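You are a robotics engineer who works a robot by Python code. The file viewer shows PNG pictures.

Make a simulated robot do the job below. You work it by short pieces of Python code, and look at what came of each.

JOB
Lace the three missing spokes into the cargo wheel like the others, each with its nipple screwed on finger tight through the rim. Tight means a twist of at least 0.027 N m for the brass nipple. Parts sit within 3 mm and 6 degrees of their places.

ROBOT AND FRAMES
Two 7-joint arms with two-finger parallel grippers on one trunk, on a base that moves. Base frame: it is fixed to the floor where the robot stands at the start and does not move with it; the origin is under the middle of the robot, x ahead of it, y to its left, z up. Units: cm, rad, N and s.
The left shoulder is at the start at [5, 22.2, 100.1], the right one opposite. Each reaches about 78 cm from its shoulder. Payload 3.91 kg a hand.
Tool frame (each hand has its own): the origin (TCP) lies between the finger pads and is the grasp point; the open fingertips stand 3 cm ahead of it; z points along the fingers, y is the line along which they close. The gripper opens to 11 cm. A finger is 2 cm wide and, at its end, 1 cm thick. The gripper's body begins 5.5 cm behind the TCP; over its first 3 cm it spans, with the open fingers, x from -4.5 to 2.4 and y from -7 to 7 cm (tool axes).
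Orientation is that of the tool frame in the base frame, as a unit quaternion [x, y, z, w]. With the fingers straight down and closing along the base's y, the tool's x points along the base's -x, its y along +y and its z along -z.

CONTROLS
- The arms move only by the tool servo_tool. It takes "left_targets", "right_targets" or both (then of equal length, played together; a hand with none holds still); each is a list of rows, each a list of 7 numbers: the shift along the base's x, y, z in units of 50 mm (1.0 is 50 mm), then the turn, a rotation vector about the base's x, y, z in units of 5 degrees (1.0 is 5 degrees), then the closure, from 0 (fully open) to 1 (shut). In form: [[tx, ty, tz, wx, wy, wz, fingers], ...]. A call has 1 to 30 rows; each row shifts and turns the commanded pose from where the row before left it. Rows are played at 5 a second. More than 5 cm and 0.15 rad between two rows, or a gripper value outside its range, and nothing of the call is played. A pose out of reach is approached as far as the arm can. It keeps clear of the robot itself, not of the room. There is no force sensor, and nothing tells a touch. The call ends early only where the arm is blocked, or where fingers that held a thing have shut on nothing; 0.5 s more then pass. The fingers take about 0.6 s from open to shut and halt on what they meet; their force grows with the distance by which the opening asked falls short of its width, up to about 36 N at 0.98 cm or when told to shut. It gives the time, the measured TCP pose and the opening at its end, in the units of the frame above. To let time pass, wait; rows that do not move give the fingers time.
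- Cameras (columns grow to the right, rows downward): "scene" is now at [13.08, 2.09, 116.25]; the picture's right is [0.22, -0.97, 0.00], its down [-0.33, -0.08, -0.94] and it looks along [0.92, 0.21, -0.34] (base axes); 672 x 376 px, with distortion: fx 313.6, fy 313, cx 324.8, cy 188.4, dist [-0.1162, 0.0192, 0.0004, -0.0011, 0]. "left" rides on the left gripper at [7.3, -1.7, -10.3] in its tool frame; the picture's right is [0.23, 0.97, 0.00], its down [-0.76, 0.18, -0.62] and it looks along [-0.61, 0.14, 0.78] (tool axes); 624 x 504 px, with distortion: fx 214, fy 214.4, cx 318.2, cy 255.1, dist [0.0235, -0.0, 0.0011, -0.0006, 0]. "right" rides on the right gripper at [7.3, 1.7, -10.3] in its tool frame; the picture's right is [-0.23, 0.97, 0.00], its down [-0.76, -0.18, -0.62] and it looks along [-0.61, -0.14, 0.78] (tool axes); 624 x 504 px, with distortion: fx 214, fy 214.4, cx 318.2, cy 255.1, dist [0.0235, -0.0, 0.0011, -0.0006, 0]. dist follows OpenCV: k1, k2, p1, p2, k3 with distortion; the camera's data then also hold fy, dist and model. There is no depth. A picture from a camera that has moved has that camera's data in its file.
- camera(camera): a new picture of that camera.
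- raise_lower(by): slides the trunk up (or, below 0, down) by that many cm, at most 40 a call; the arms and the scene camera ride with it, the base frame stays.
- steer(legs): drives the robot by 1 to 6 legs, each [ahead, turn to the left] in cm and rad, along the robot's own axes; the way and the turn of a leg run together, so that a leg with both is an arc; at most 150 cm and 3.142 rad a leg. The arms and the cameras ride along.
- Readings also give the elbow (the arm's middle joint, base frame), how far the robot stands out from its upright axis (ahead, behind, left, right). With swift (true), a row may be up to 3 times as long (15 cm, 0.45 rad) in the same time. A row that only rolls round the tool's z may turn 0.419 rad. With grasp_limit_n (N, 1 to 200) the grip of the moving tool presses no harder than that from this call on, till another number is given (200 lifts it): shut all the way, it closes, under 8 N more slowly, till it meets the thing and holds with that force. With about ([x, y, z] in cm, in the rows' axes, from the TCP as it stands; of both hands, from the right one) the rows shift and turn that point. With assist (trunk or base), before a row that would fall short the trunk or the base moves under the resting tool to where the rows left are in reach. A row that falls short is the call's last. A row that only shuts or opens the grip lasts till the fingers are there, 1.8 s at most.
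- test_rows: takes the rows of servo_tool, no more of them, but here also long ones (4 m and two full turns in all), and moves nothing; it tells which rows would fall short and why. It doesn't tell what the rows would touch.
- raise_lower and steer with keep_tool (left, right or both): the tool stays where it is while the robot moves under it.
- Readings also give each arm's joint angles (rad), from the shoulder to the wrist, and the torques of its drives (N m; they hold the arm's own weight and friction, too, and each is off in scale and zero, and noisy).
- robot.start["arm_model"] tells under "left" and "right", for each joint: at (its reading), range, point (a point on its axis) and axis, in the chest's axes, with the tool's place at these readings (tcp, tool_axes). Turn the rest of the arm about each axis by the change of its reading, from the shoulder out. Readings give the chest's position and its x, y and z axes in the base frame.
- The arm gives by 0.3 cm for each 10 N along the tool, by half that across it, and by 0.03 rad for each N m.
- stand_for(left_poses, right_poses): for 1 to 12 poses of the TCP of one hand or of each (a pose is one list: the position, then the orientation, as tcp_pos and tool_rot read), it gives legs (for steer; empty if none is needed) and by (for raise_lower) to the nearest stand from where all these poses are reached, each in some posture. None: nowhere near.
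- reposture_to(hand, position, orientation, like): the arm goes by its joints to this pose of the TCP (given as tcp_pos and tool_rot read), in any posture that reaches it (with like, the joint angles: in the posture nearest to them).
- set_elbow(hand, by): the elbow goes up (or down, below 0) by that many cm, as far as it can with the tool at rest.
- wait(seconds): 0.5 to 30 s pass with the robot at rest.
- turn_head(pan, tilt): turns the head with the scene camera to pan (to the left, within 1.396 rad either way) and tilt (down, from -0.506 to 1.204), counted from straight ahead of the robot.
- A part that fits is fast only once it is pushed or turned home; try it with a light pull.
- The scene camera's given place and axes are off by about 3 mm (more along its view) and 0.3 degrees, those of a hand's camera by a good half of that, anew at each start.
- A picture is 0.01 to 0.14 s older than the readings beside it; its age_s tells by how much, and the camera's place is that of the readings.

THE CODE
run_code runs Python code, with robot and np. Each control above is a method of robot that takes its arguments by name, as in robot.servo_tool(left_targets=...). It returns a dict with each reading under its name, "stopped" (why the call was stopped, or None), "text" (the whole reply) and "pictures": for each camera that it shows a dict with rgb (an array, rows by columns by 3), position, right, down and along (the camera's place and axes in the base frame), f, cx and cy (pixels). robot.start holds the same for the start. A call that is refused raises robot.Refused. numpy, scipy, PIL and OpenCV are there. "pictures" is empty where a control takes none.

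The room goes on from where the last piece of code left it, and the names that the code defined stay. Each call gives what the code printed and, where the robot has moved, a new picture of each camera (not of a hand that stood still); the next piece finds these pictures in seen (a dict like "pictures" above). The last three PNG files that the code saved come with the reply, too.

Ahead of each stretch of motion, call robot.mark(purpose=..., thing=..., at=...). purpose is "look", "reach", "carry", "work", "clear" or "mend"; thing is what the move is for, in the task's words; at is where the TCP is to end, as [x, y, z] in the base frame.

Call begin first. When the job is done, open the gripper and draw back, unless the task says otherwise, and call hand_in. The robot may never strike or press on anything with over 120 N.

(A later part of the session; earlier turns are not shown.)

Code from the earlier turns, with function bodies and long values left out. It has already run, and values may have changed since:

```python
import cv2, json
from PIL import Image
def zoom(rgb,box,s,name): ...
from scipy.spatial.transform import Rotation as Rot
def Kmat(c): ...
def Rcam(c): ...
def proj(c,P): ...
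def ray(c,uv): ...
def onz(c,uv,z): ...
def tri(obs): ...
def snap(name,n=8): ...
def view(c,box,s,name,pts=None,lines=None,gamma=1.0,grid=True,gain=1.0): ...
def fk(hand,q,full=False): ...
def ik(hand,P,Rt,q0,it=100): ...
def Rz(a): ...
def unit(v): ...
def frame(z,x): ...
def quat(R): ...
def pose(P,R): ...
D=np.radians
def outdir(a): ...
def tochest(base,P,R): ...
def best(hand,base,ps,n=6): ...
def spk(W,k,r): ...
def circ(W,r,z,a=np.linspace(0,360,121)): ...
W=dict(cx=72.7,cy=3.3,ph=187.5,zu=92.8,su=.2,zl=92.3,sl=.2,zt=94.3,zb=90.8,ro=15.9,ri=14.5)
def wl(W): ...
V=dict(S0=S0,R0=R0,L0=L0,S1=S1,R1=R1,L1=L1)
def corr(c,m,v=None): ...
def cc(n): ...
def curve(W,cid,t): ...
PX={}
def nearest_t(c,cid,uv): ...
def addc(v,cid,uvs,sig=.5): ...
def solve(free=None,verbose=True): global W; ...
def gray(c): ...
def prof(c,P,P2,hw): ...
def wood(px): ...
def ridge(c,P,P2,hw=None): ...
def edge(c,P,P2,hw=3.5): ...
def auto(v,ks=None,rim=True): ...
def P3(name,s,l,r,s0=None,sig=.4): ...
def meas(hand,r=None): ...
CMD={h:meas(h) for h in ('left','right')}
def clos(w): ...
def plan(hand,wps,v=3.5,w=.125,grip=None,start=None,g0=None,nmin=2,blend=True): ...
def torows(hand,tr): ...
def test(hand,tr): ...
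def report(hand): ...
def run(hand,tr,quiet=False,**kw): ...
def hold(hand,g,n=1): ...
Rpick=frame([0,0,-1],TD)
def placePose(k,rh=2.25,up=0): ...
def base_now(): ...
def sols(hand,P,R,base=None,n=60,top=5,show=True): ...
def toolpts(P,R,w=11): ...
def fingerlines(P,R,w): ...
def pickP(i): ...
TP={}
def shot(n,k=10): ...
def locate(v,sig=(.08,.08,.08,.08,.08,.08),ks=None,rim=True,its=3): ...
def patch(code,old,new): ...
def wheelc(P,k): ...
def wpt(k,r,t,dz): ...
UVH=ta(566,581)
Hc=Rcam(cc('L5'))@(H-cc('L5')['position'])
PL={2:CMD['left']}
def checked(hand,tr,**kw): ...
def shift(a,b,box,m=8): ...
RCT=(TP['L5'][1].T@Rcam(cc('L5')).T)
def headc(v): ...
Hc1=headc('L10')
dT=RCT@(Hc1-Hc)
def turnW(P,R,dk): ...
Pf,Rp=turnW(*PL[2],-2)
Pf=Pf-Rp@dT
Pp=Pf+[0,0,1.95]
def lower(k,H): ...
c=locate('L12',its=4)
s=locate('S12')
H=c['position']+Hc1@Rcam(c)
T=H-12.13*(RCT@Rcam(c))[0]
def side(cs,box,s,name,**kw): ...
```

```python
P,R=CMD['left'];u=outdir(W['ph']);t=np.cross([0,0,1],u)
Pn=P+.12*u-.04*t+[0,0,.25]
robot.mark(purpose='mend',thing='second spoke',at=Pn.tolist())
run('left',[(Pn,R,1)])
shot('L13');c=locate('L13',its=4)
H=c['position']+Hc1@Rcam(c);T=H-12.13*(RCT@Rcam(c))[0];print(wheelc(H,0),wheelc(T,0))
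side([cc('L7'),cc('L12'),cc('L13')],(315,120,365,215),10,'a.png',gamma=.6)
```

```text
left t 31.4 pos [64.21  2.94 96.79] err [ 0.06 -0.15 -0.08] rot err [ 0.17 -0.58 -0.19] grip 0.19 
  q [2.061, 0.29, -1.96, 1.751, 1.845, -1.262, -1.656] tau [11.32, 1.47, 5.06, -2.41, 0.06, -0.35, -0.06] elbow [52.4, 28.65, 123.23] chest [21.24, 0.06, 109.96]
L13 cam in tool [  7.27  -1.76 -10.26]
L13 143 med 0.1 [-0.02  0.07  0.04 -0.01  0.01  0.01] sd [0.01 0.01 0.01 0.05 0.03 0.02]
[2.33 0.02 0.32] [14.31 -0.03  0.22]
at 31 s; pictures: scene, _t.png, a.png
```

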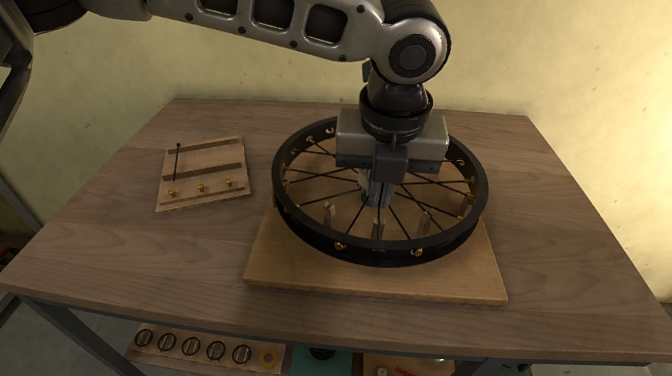

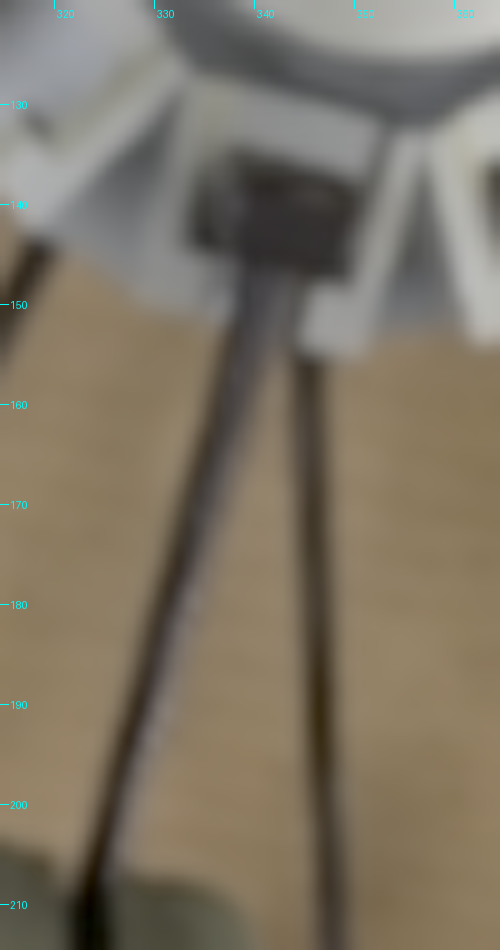

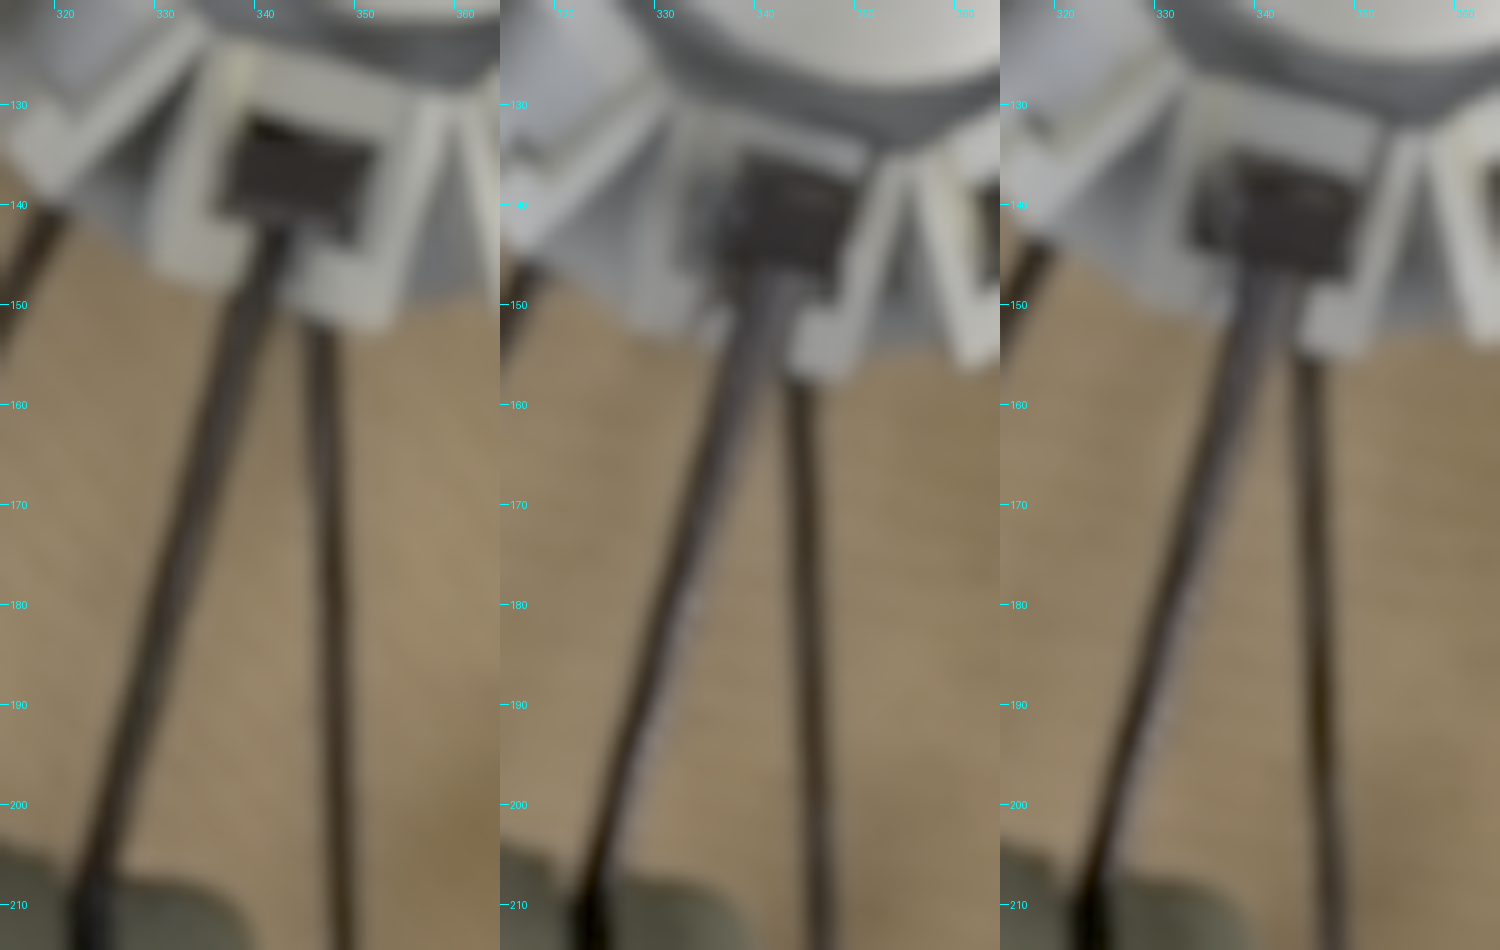

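```python
def side(cs,box,s,name,**kw):
    ims=[]
    for c_ in cs: f=view(c_,box,s,'_t.bmp',**kw);ims.append(np.array(Image.open('_t.bmp')))
    Image.fromarray(np.hstack(ims)).save(name);return f
Hn=onz(c,UVH+[-1.25+1.3,3+1.6],spk(W,0,2.4)[0,2]+.75)[0];print(wheelc(Hn,0))
G=spk(W,0,11)[0];Hf=wpt(0,2.38,0,.08)
a0=unit(Hn-G);a1=unit(Hf-G);ang=np.arcsin(np.cross(a0,a1)@t);dl=np.linalg.norm(Hf-G)-np.linalg.norm(Hn-G);print(np.degrees(ang),dl)
P,R=CMD['left'];tr=[]
for f in (.15,.45,.75,1):
    Q=Rot.from_rotvec(t*ang*f).as_matrix();tr.append((G+Q@(P-G)+dl*a1,Q@R,1))
robot.mark(purpose='mend',thing='second spoke',at=tr[-1][0].tolist())
run('left',tr)
shot('L14');c=locate('L14',its=4)
side([cc('L7'),cc('L13'),cc('L14')],(315,120,365,215),10,'a.png',gamma=.6)
view(c,(290,90,400,215),8,'b.png',gamma=.8,lines=[spk(W,0,[3,14])])
```

```text
[2.38 0.05 0.75]
-4.270211057353413 -0.12619040802685966
left t 32.5 pos [64.27  3.12 96.63] err [0.03 0.02 0.04] rot err [-0.16 -0.16  0.01] grip 0.19 
  q [2.025, 0.295, -1.939, 1.695, 1.909, -1.297, -1.723] tau [12.16, 0.87, 5.2, -2.55, -0.11, -0.58, -0.09] elbow [52.58, 29.25, 122.0] chest [21.24, 0.07, 109.97]
L14 cam in tool [  7.07  -1.44 -10.37]
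L14 138 med 0.11 [-0.14 -0.12  0.01  0.04 -0.08  0.08] sd [0.01 0.01 0.01 0.05 0.03 0.02]
at 32 s; pictures: scene, left, a.png, b.png
```

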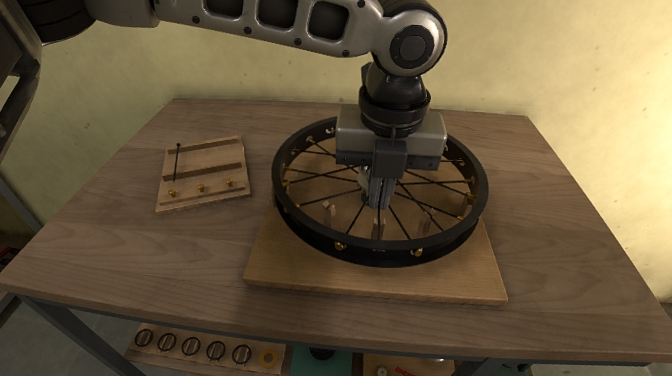

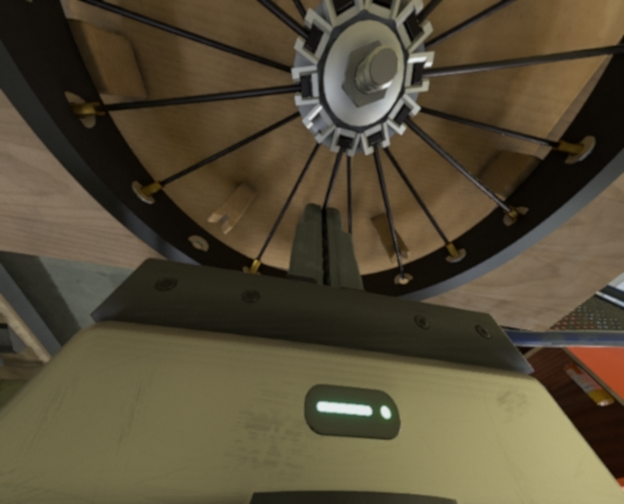

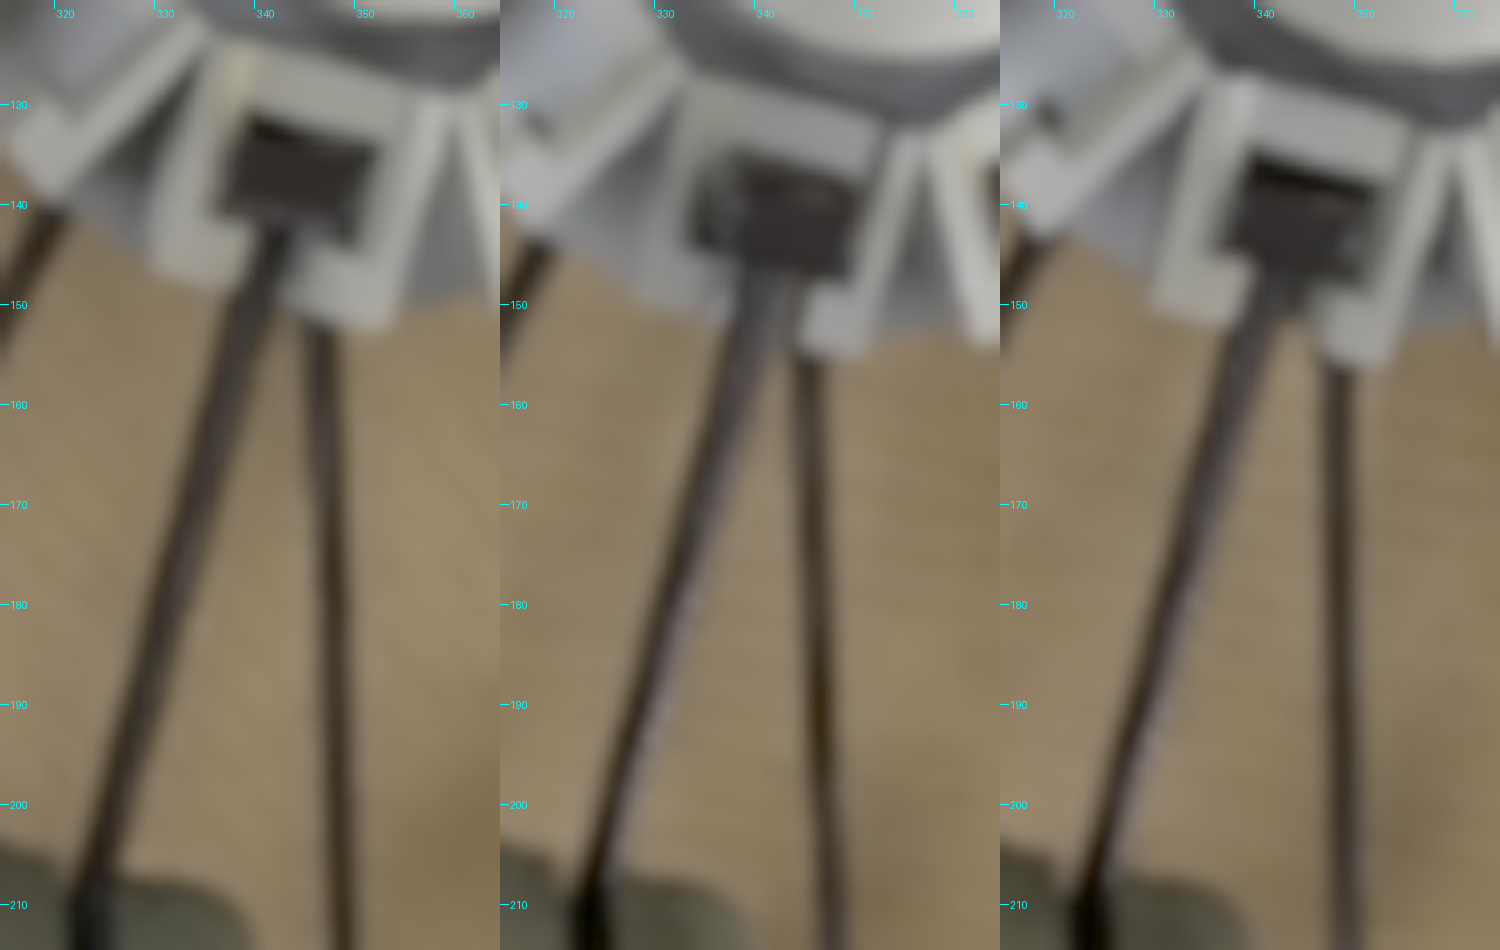

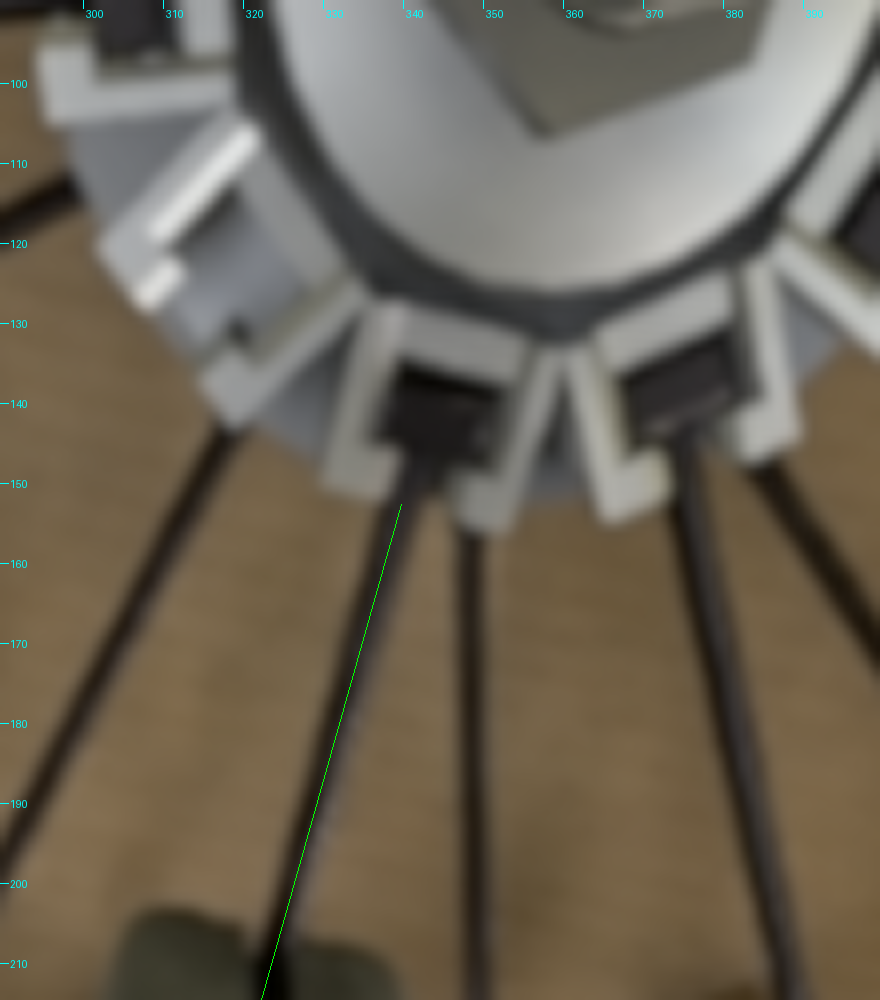

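```python
P,R=CMD['left']
robot.mark(purpose='clear',thing='second spoke',at=(P+[0,0,6]).tolist())
run('left',hold('left',clos(2.6)))
shot('L15');c=locate('L15')
view(c,(260,100,440,300),6,'b.png',gamma=.8,pts=spk(W,0,[2.4,4,9,11,13,14.3]))
robot.mark(purpose='reach',thing='third spoke',at=pickP(0).tolist())
checked('left',plan('left',[(P+[-.6,0,6],R),(np.array([65,14,104]),R),(pickP(0)+[-3,-5,11],Rpick),(pickP(0)+[0,0,5],Rpick),(pickP(0),Rpick)],v=3.2))
c=shot('L16')
ta=view(c,(230,80,430,300),4,'a.png',gamma=.8,pts=[c['position']+Hc@Rcam(c)])
```

```text
left t 33.0 pos [64.27  3.15 96.63] err [0.03 0.05 0.04] rot err [-0.05 -0.15  0.02] grip 2.57 
  q [2.025, 0.295, -1.939, 1.693, 1.909, -1.299, -1.723] tau [12.26, 0.72, 5.64, -2.14, -0.09, 0.04, -0.06] elbow [52.58, 29.25, 122.0] chest [21.23, 0.08, 109.97]
L15 cam in tool [  7.07  -1.46 -10.35]
L15 129 med 0.12 [-0.13 -0.14  0.   -0.01 -0.11  0.06] sd [0.01 0.01 0.01 0.05 0.03 0.03]
left t 37.3 pos [72.87 41.6  90.66] err [ 0.01 -0.24 -0.13] rot err [ 0.03 -0.11 -0.12] grip 2.57 
  q [1.871, 0.941, -2.101, 1.211, 1.838, -1.368, -2.416] tau [12.64, -1.82, 5.43, -1.4, -0.11, 0.06, 0.04] elbow [44.33, 45.13, 114.68] chest [21.24, -0.03, 110.14]
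L16 cam in tool [  7.21  -1.75 -10.37]
at 37 s; pictures: scene, left, b.png, a.png
```

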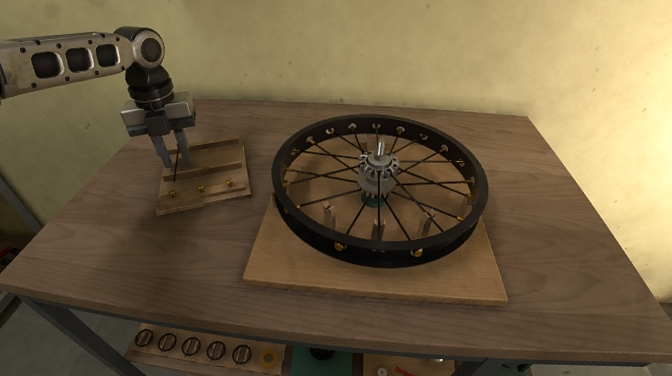

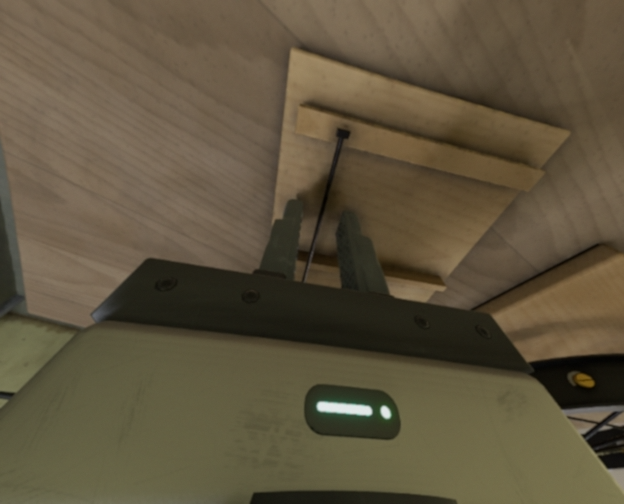

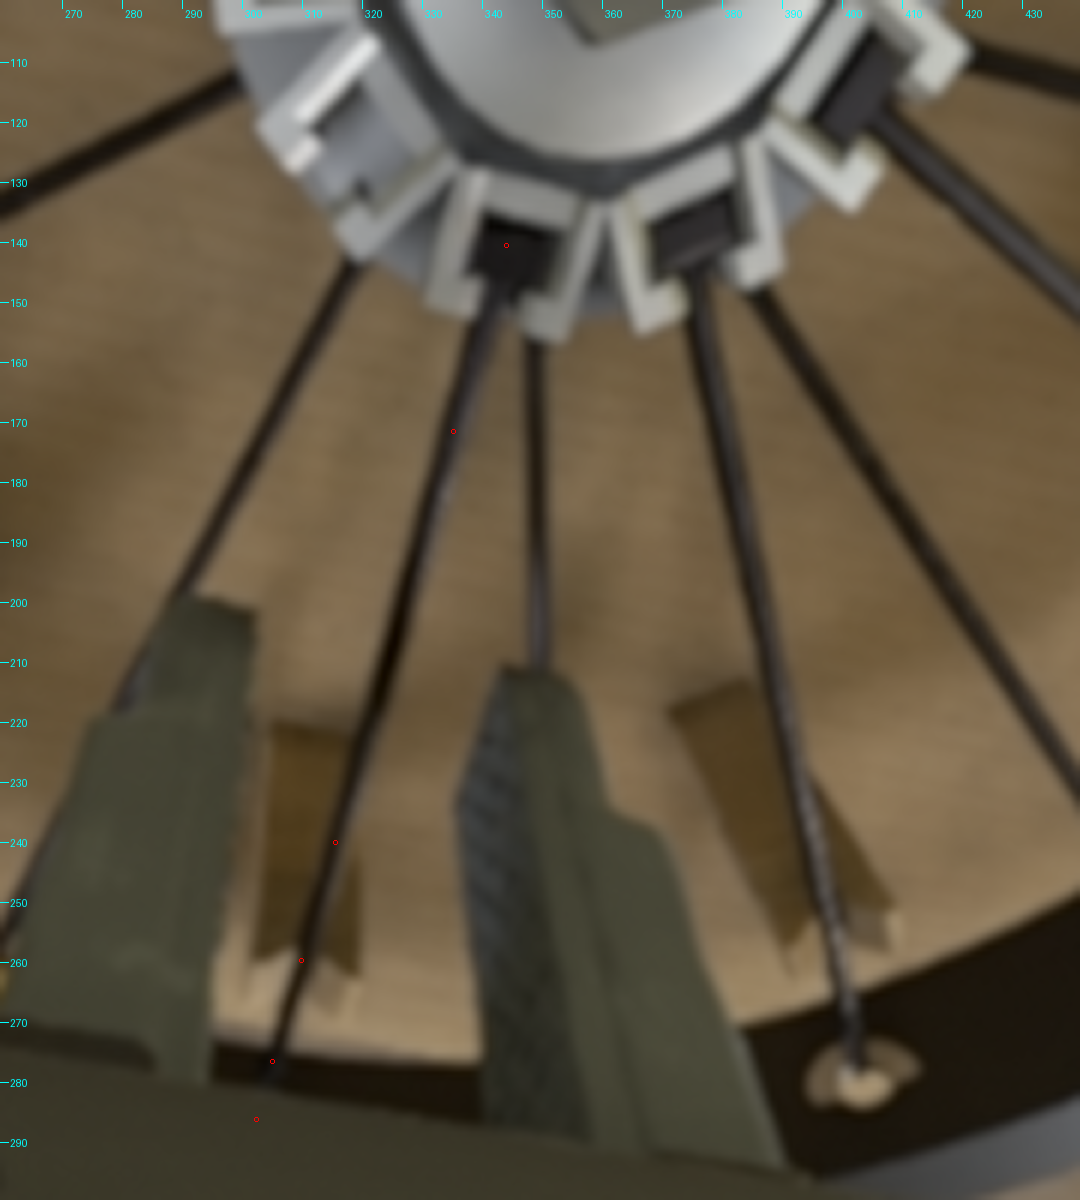

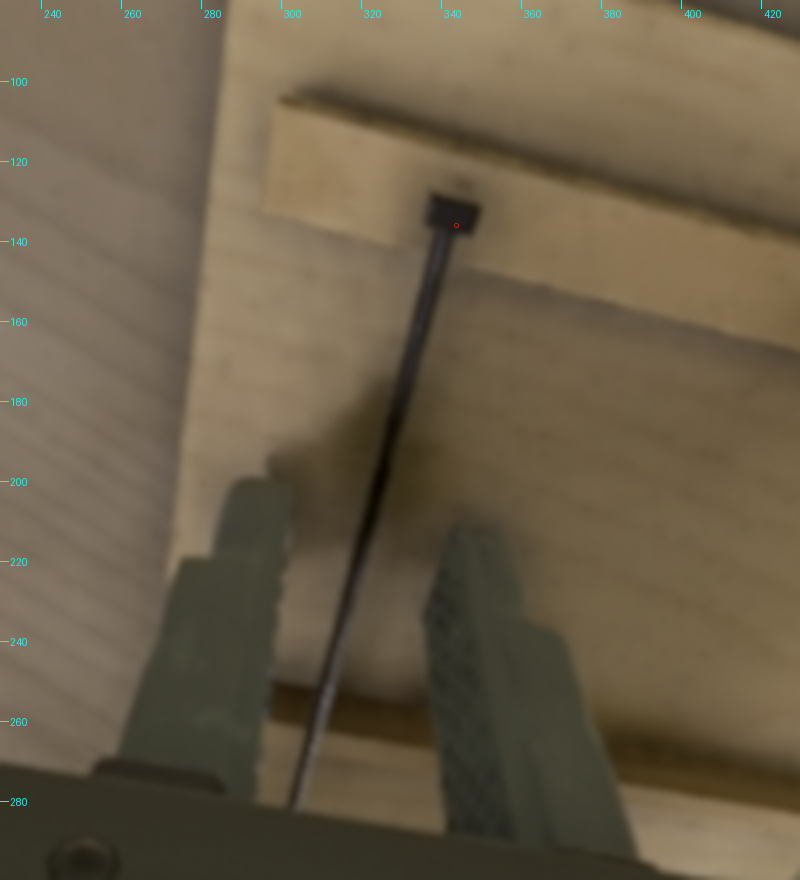

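```python
run('left',hold('left',1.0))
shot('L17')
Hc2=headc('L17');dT=RCT@(Hc2-Hc);print(dT)
Pf,Rp=turnW(*PL[2],-4);Pf=Pf-Rp@dT
Pp=Pf+[0,0,1.95]
robot.mark(purpose='carry',thing='third spoke',at=Pf.tolist())
checked('left',plan('left',[(pickP(0)+[0,0,5],Rpick),(pickP(0)+[-2,-6,12],Rz(-.25)@Rpick),(Pp+[0,8,5.5],Rp),(Pp+[0,.5,3.5],Rp),(Pp,Rp)],v=3.2))
shot('L18');shot('S18');c=locate('L18',its=4);s=locate('S18')
H=c['position']+Hc2@Rcam(c);T=H-12.13*(RCT@Rcam(c))[0];print(wheelc(H,18),wheelc(T,18))
view(c,(250,20,450,220),5,'a.png',gamma=.8,lines=wl(W),pts=[H])
tb=view(s,(280,130,420,250),8,'b.png',gamma=.7,pts=[H,T])
```

```text
left t 38.2 pos [72.87 41.61 90.67] err [ 0.01 -0.23 -0.12] rot err [ 0.06 -0.22 -0.12] grip 0.19 
  q [1.873, 0.942, -2.101, 1.213, 1.836, -1.368, -2.414] tau [11.97, -1.8, 5.26, -1.58, -0.06, 0.05, -0.01] elbow [44.33, 45.13, 114.68] chest [21.24, -0.02, 110.14]
L17 cam in tool [  7.22  -1.74 -10.36]
shift [ 1. -3.] 0.9852011799812317
[ 0.13  0.02 -0.  ]
left t 41.9 pos [64.88  7.63 98.34] err [ 0.05 -0.15 -0.07] rot err [-0.17 -0.35 -0.47] grip 0.19 
  q [2.026, 0.511, -1.89, 1.822, 1.831, -1.283, -2.402] tau [11.98, -0.22, 6.02, -2.16, -0.05, 0.19, 0.03] elbow [50.41, 35.19, 121.36] chest [21.1, -0.04, 110.02]
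L18 cam in tool [  7.07  -1.77 -10.38]
L18 150 med 0.09 [ 0.05 -0.07 -0.01 -0.07 -0.04  0.01] sd [0.01 0.02 0.01 0.05 0.03 0.02]
S18 168 med 0.08 [-0.    0.    0.03  0.    0.    0.04] sd [0.04 0.04 0.03 0.05 0.05 0.04]
[2.2  0.16 1.94] [14.18  0.08  1.83]
at 42 s; pictures: scene, left, a.png, b.png
```

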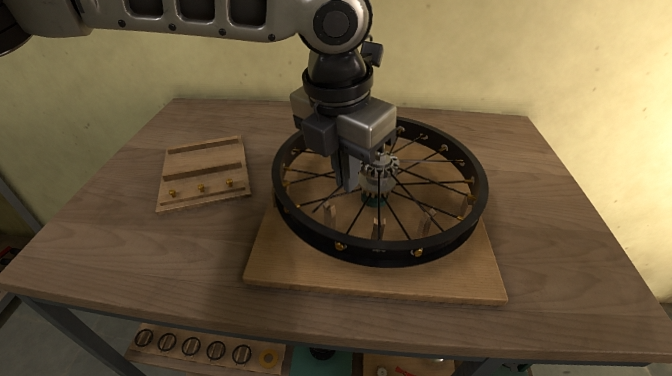

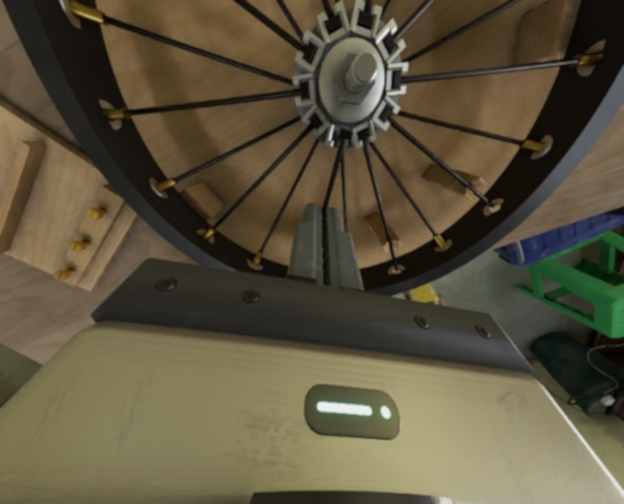

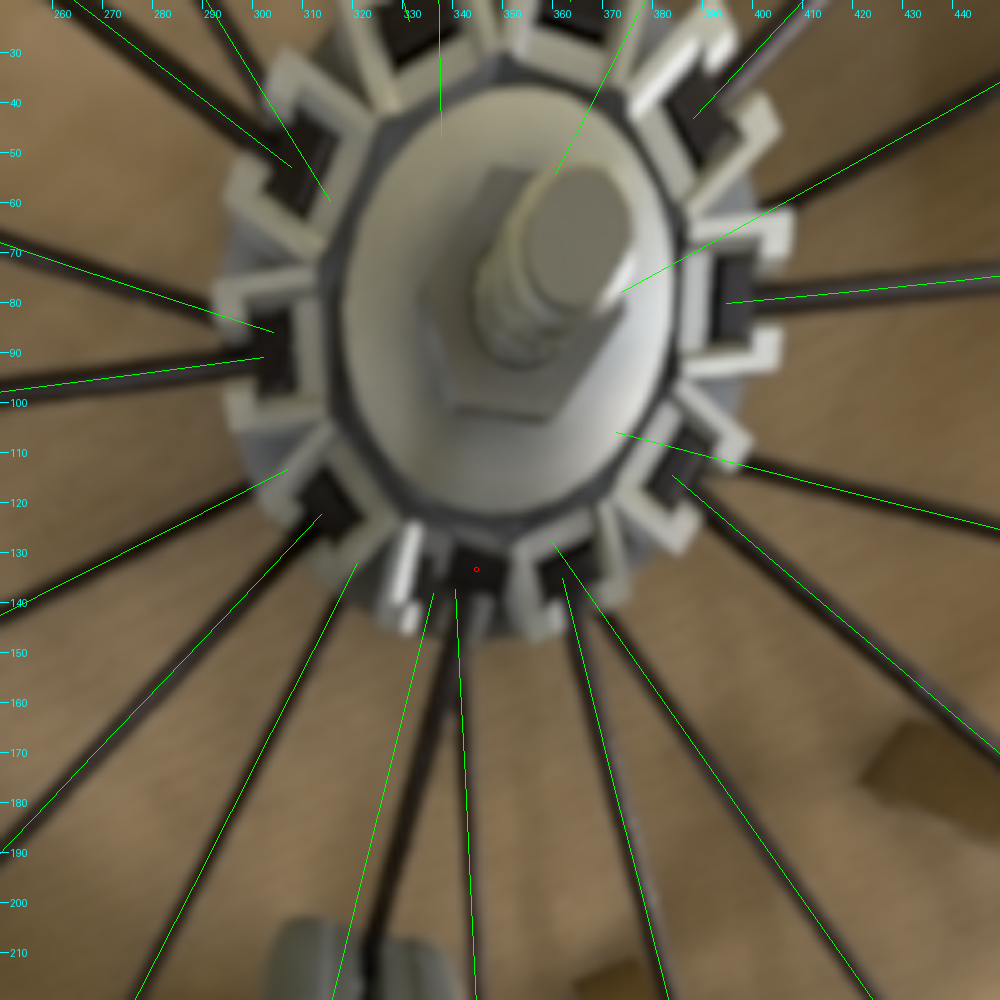

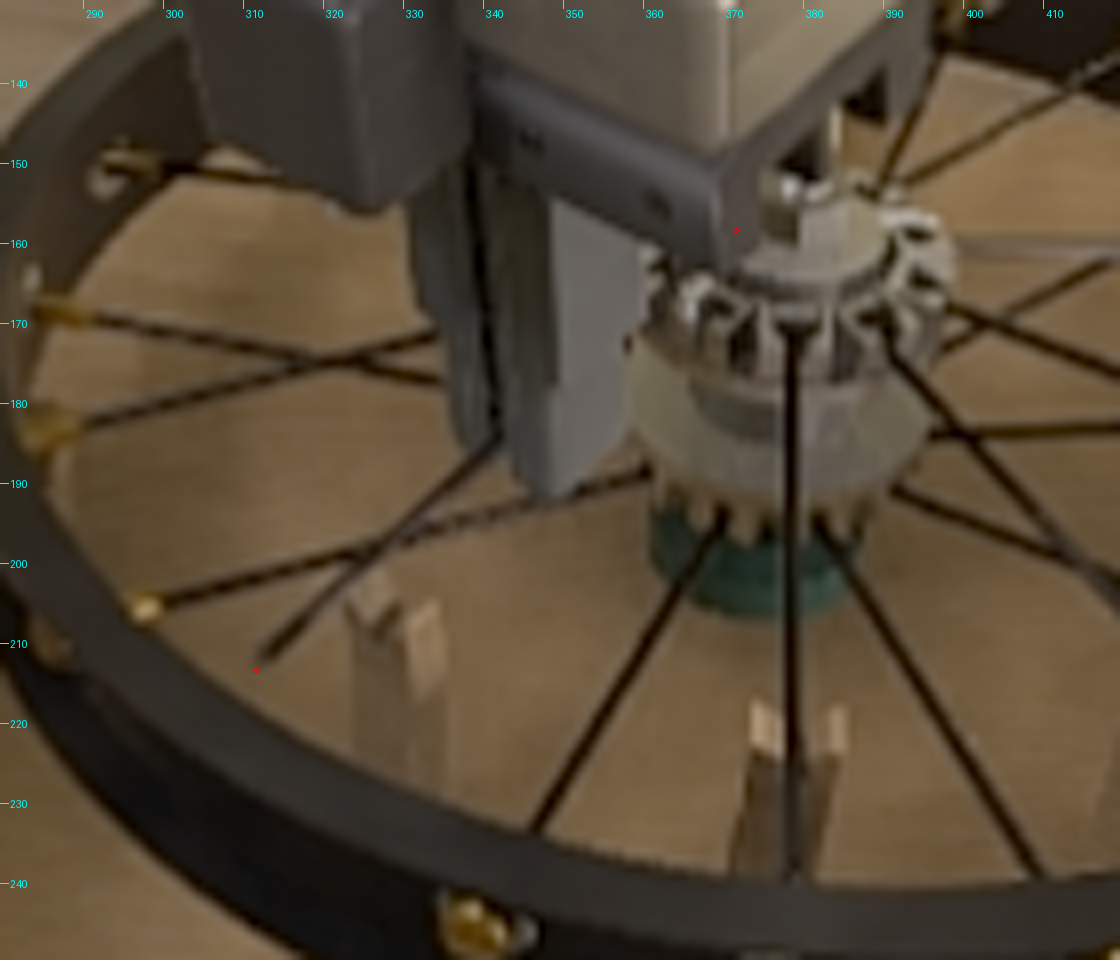

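```python
P,R=CMD['left']
run('left',[(P+wpt(18,r,0,dz)-H,R,1) for r,dz in [(2.36,1.55),(2.45,1.05)]])
shot('L19');c=locate('L19',its=4)
H=c['position']+Hc2@Rcam(c);T=H-12.13*(RCT@Rcam(c))[0];h=wheelc(H,18);print(h,wheelc(T,18))
if abs(h[0]-2.45)<.12 and abs(h[1])<.1:
    P,R=CMD['left']
    run('left',[(P+wpt(18,r,0,dz)-H,R,1) for r,dz in [(2.45,.72),(2.41,.35),(2.37,.08)]])
    shot('L20');c=locate('L20',its=4)
    H=c['position']+Hc2@Rcam(c);T=H-12.13*(RCT@Rcam(c))[0];print(wheelc(H,18),wheelc(T,18))
side([cc('L17'),cc('L19'),c],(315,115,365,215),10,'a.png',gamma=.6)
```

```text
left t 42.8 pos [64.63  7.89 97.5 ] err [-0.05 -0.15  0.02] rot err [-0.17 -0.35 -0.47] grip 0.19 
  q [2.014, 0.52, -1.899, 1.838, 1.812, -1.271, -2.393] tau [11.83, 0.0, 5.85, -2.18, -0.22, 0.19, -0.03] elbow [50.51, 35.27, 121.23] chest [21.1, -0.05, 110.02]
L19 cam in tool [  7.31  -1.78 -10.41]
L19 145 med 0.08 [ 0.03 -0.01  0.11 -0.07  0.04  0.06] sd [0.01 0.02 0.01 0.05 0.03 0.02]
[2.46 0.04 1.13] [14.44 -0.04  1.05]
left t 43.9 pos [64.81  7.84 96.4 ] err [ 0.04 -0.19 -0.04] rot err [-0.38 -0.17 -0.13] grip 0.19 
  q [2.007, 0.513, -1.929, 1.84, 1.801, -1.236, -2.388] tau [11.4, 0.85, 4.9, -2.3, -0.65, -0.11, -0.01] elbow [50.75, 35.16, 121.0] chest [21.09, -0.07, 110.02]
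L20 cam in tool [  7.2   -1.69 -10.45]
L20 135 med 0.1 [ 0.04 -0.06  0.09 -0.04 -0.    0.  ] sd [0.01 0.01 0.01 0.05 0.03 0.02]
[2.34 0.03 0.01] [14.33 -0.01 -0.05]
at 44 s; pictures: scene, left, a.png
```

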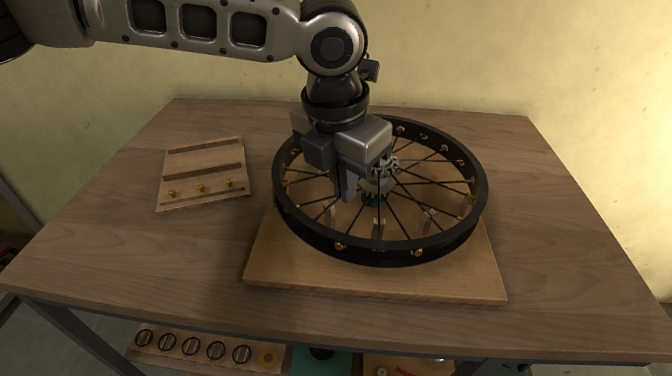

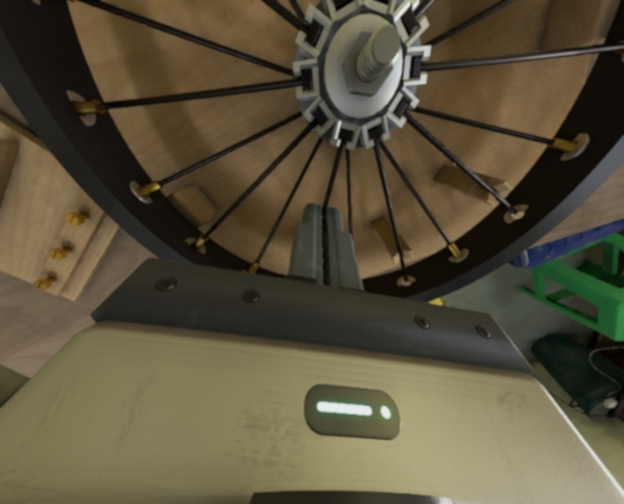

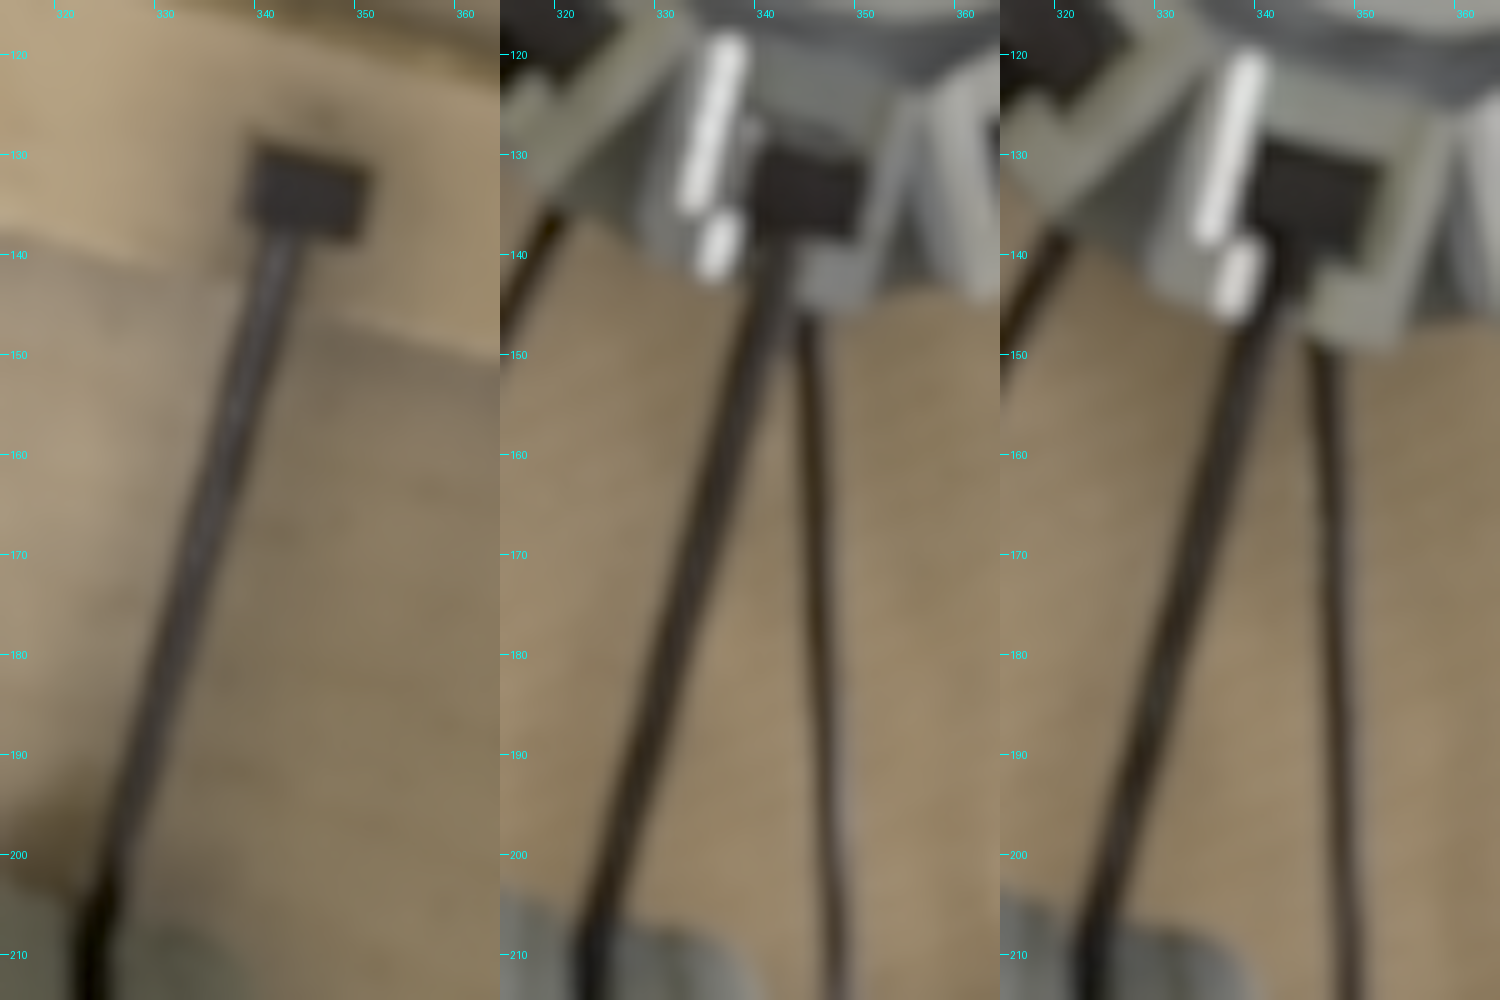

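```python
P,R=CMD['left']
robot.mark(purpose='clear',thing='third spoke',at=(P+[0,0,6]).tolist())
run('left',hold('left',clos(2.6)))
shot('L21',20);c=locate('L21')
view(c,(260,100,560,300),4,'b.png',gamma=.8,pts=spk(W,18,[2.4,4,9,11,13,14.3]))
ta=view(c,(15,195,115,300),12,'a.png',gamma=.8,pts=[PX[n] for n in ('n0','n1','n2')])
```

```text
left t 44.4 pos [64.77  7.9  96.45] err [-0.   -0.13  0.01] rot err [-0.38 -0.17 -0.13] grip 2.58 
  q [2.007, 0.517, -1.929, 1.843, 1.801, -1.237, -2.388] tau [12.56, 0.23, 5.74, -1.7, -0.13, 0.17, -0.03] elbow [50.77, 35.2, 121.01] chest [21.1, -0.05, 110.02]
L21 cam in tool [  7.19  -1.79 -10.31]
L21 127 med 0.1 [ 0.06  0.    0.07 -0.08 -0.04 -0.02] sd [0.01 0.01 0.01 0.05 0.03 0.02]
at 44 s; pictures: scene, left, b.png, a.png
```

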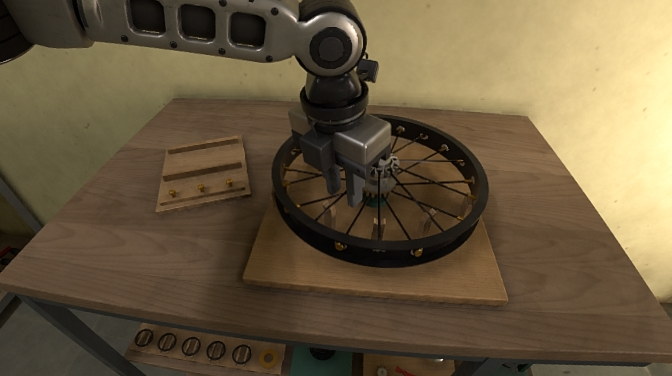

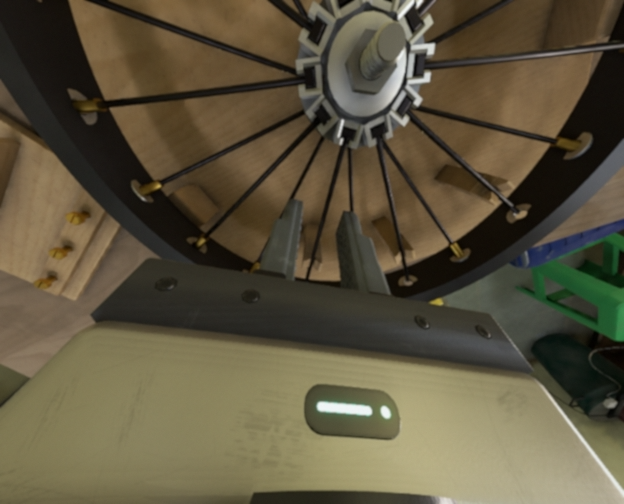

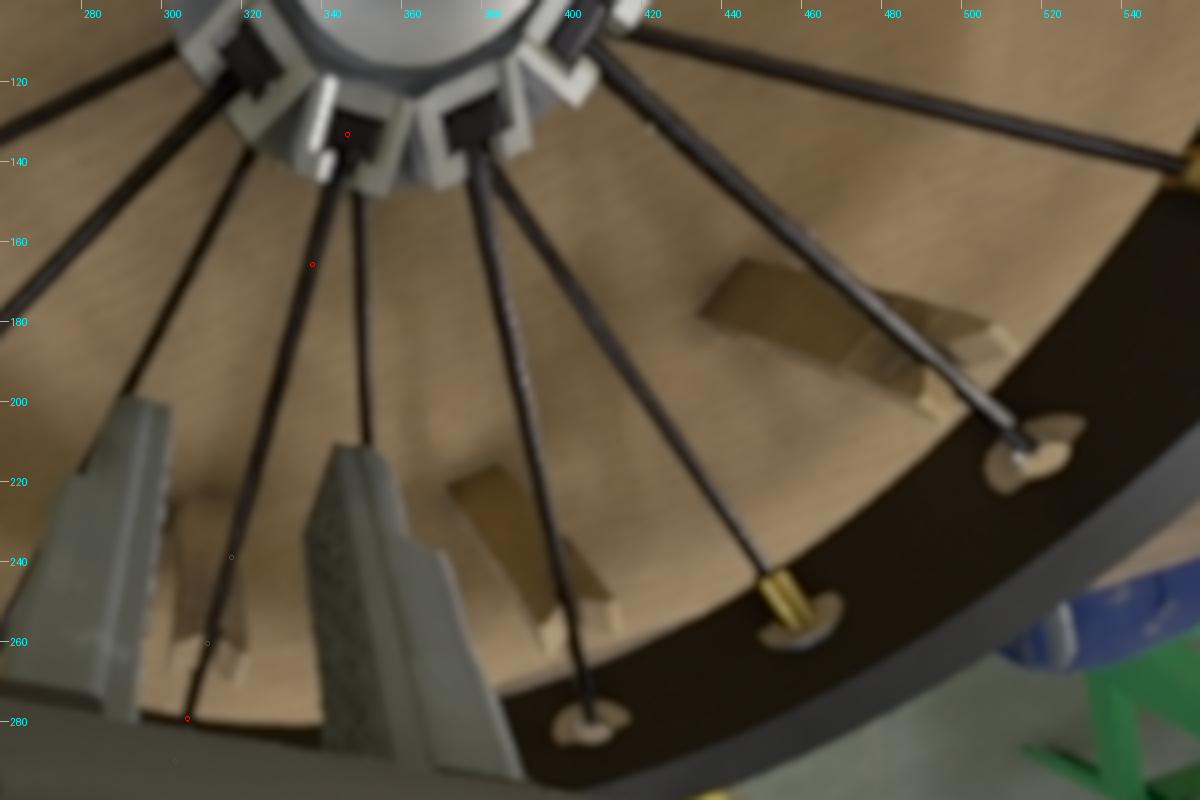

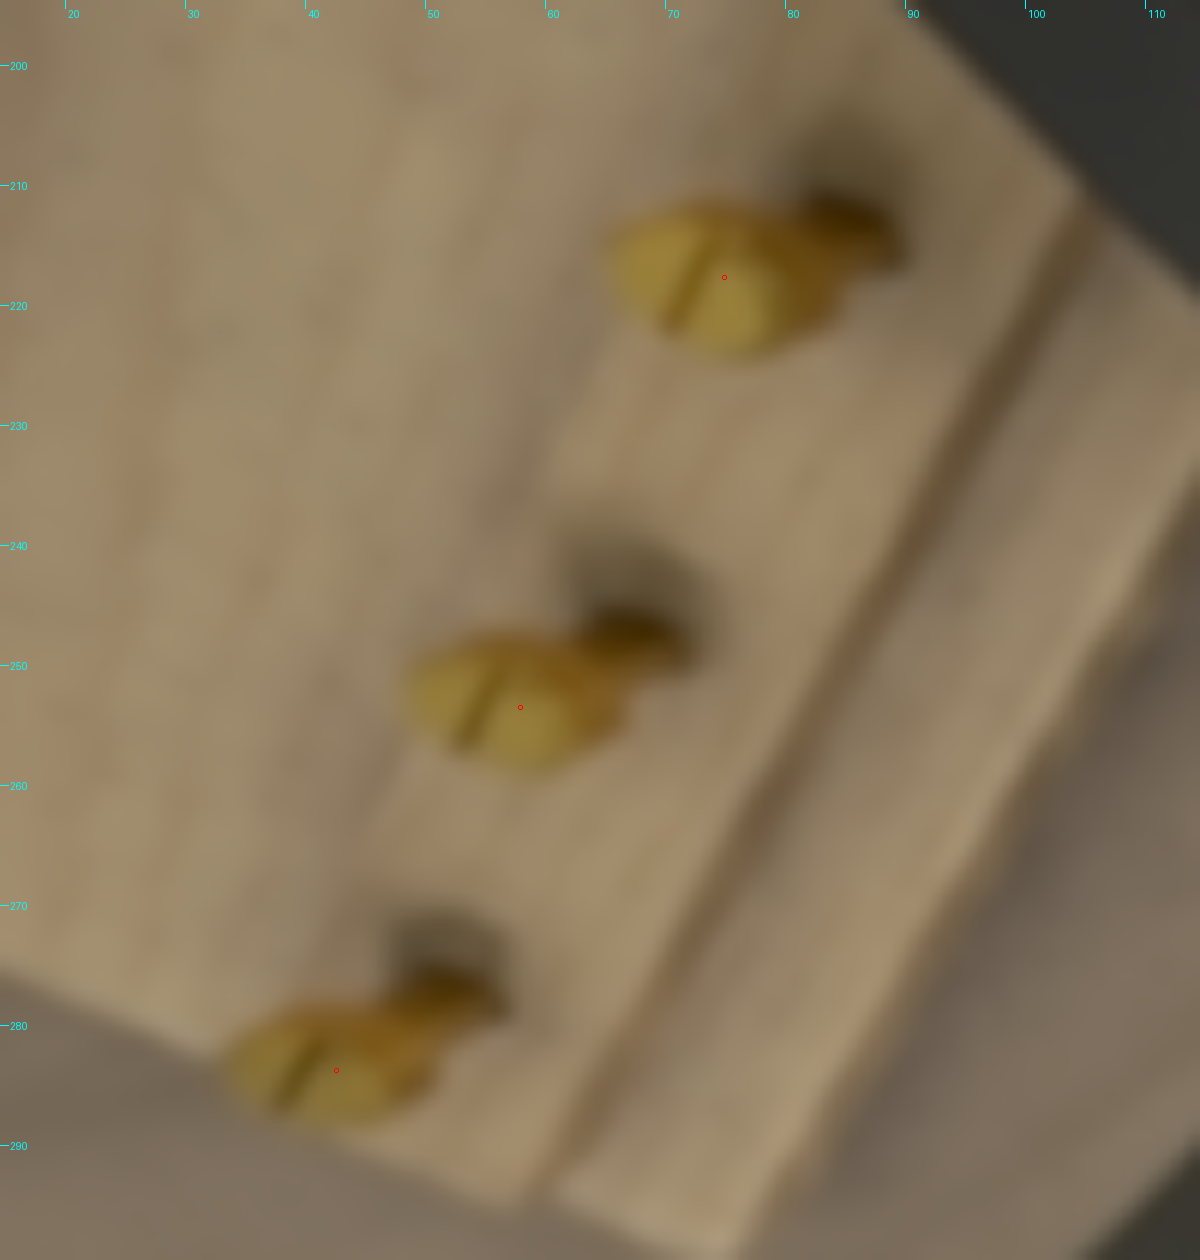

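```python
def ring(P,ax,r,n=25):
    F=frame(ax,[.3,.2,1] if abs(ax[2])<.9 else [1,0,0]);a=np.linspace(0,2*np.pi,n);return P+r*(np.outer(np.cos(a),F[:,0])+np.outer(np.sin(a),F[:,1]))
def sax(k): return unit(spk(W,k,2)[0]-spk(W,k,10)[0])
L=[]
for n in ('n0','n1','n2'):
    p=PX[n];print(p)
    L+=[ring(np.r_[p[:2],88.92],[0,0,1],.62),ring(np.r_[p[:2],88.37],[0,0,1],.62),ring(np.r_[p[:2],87.45],[0,0,1],.3)]
view(c,(15,195,115,300),10,'a.png',gamma=.8,lines=L)
def nipl(k,r0=14.95,r1=15.5): return [ring(spk(W,k,r)[0],sax(k),.62) for r in (r0,r1)]
L=sum([nipl(k) for k in range(20)],[])+[circ(W,W['ro'],z) for z in (W['zt'],W['zt']-.25,W['zb'],W['zb']+.25)]+[circ(W,14.85,W['zb']+.25)]
view(cc('L3'),(500,320,624,420),10,'b.png',gamma=.45,lines=L)
view(cc('L1'),(60,70,190,220),8,'c.png',gamma=.45,lines=L)
```

```text
[64.25 36.74 88.68]
[66.68 32.64 88.67]
[69.17 28.51 88.65]
at 44 s; pictures: a.png, b.png, c.png
```

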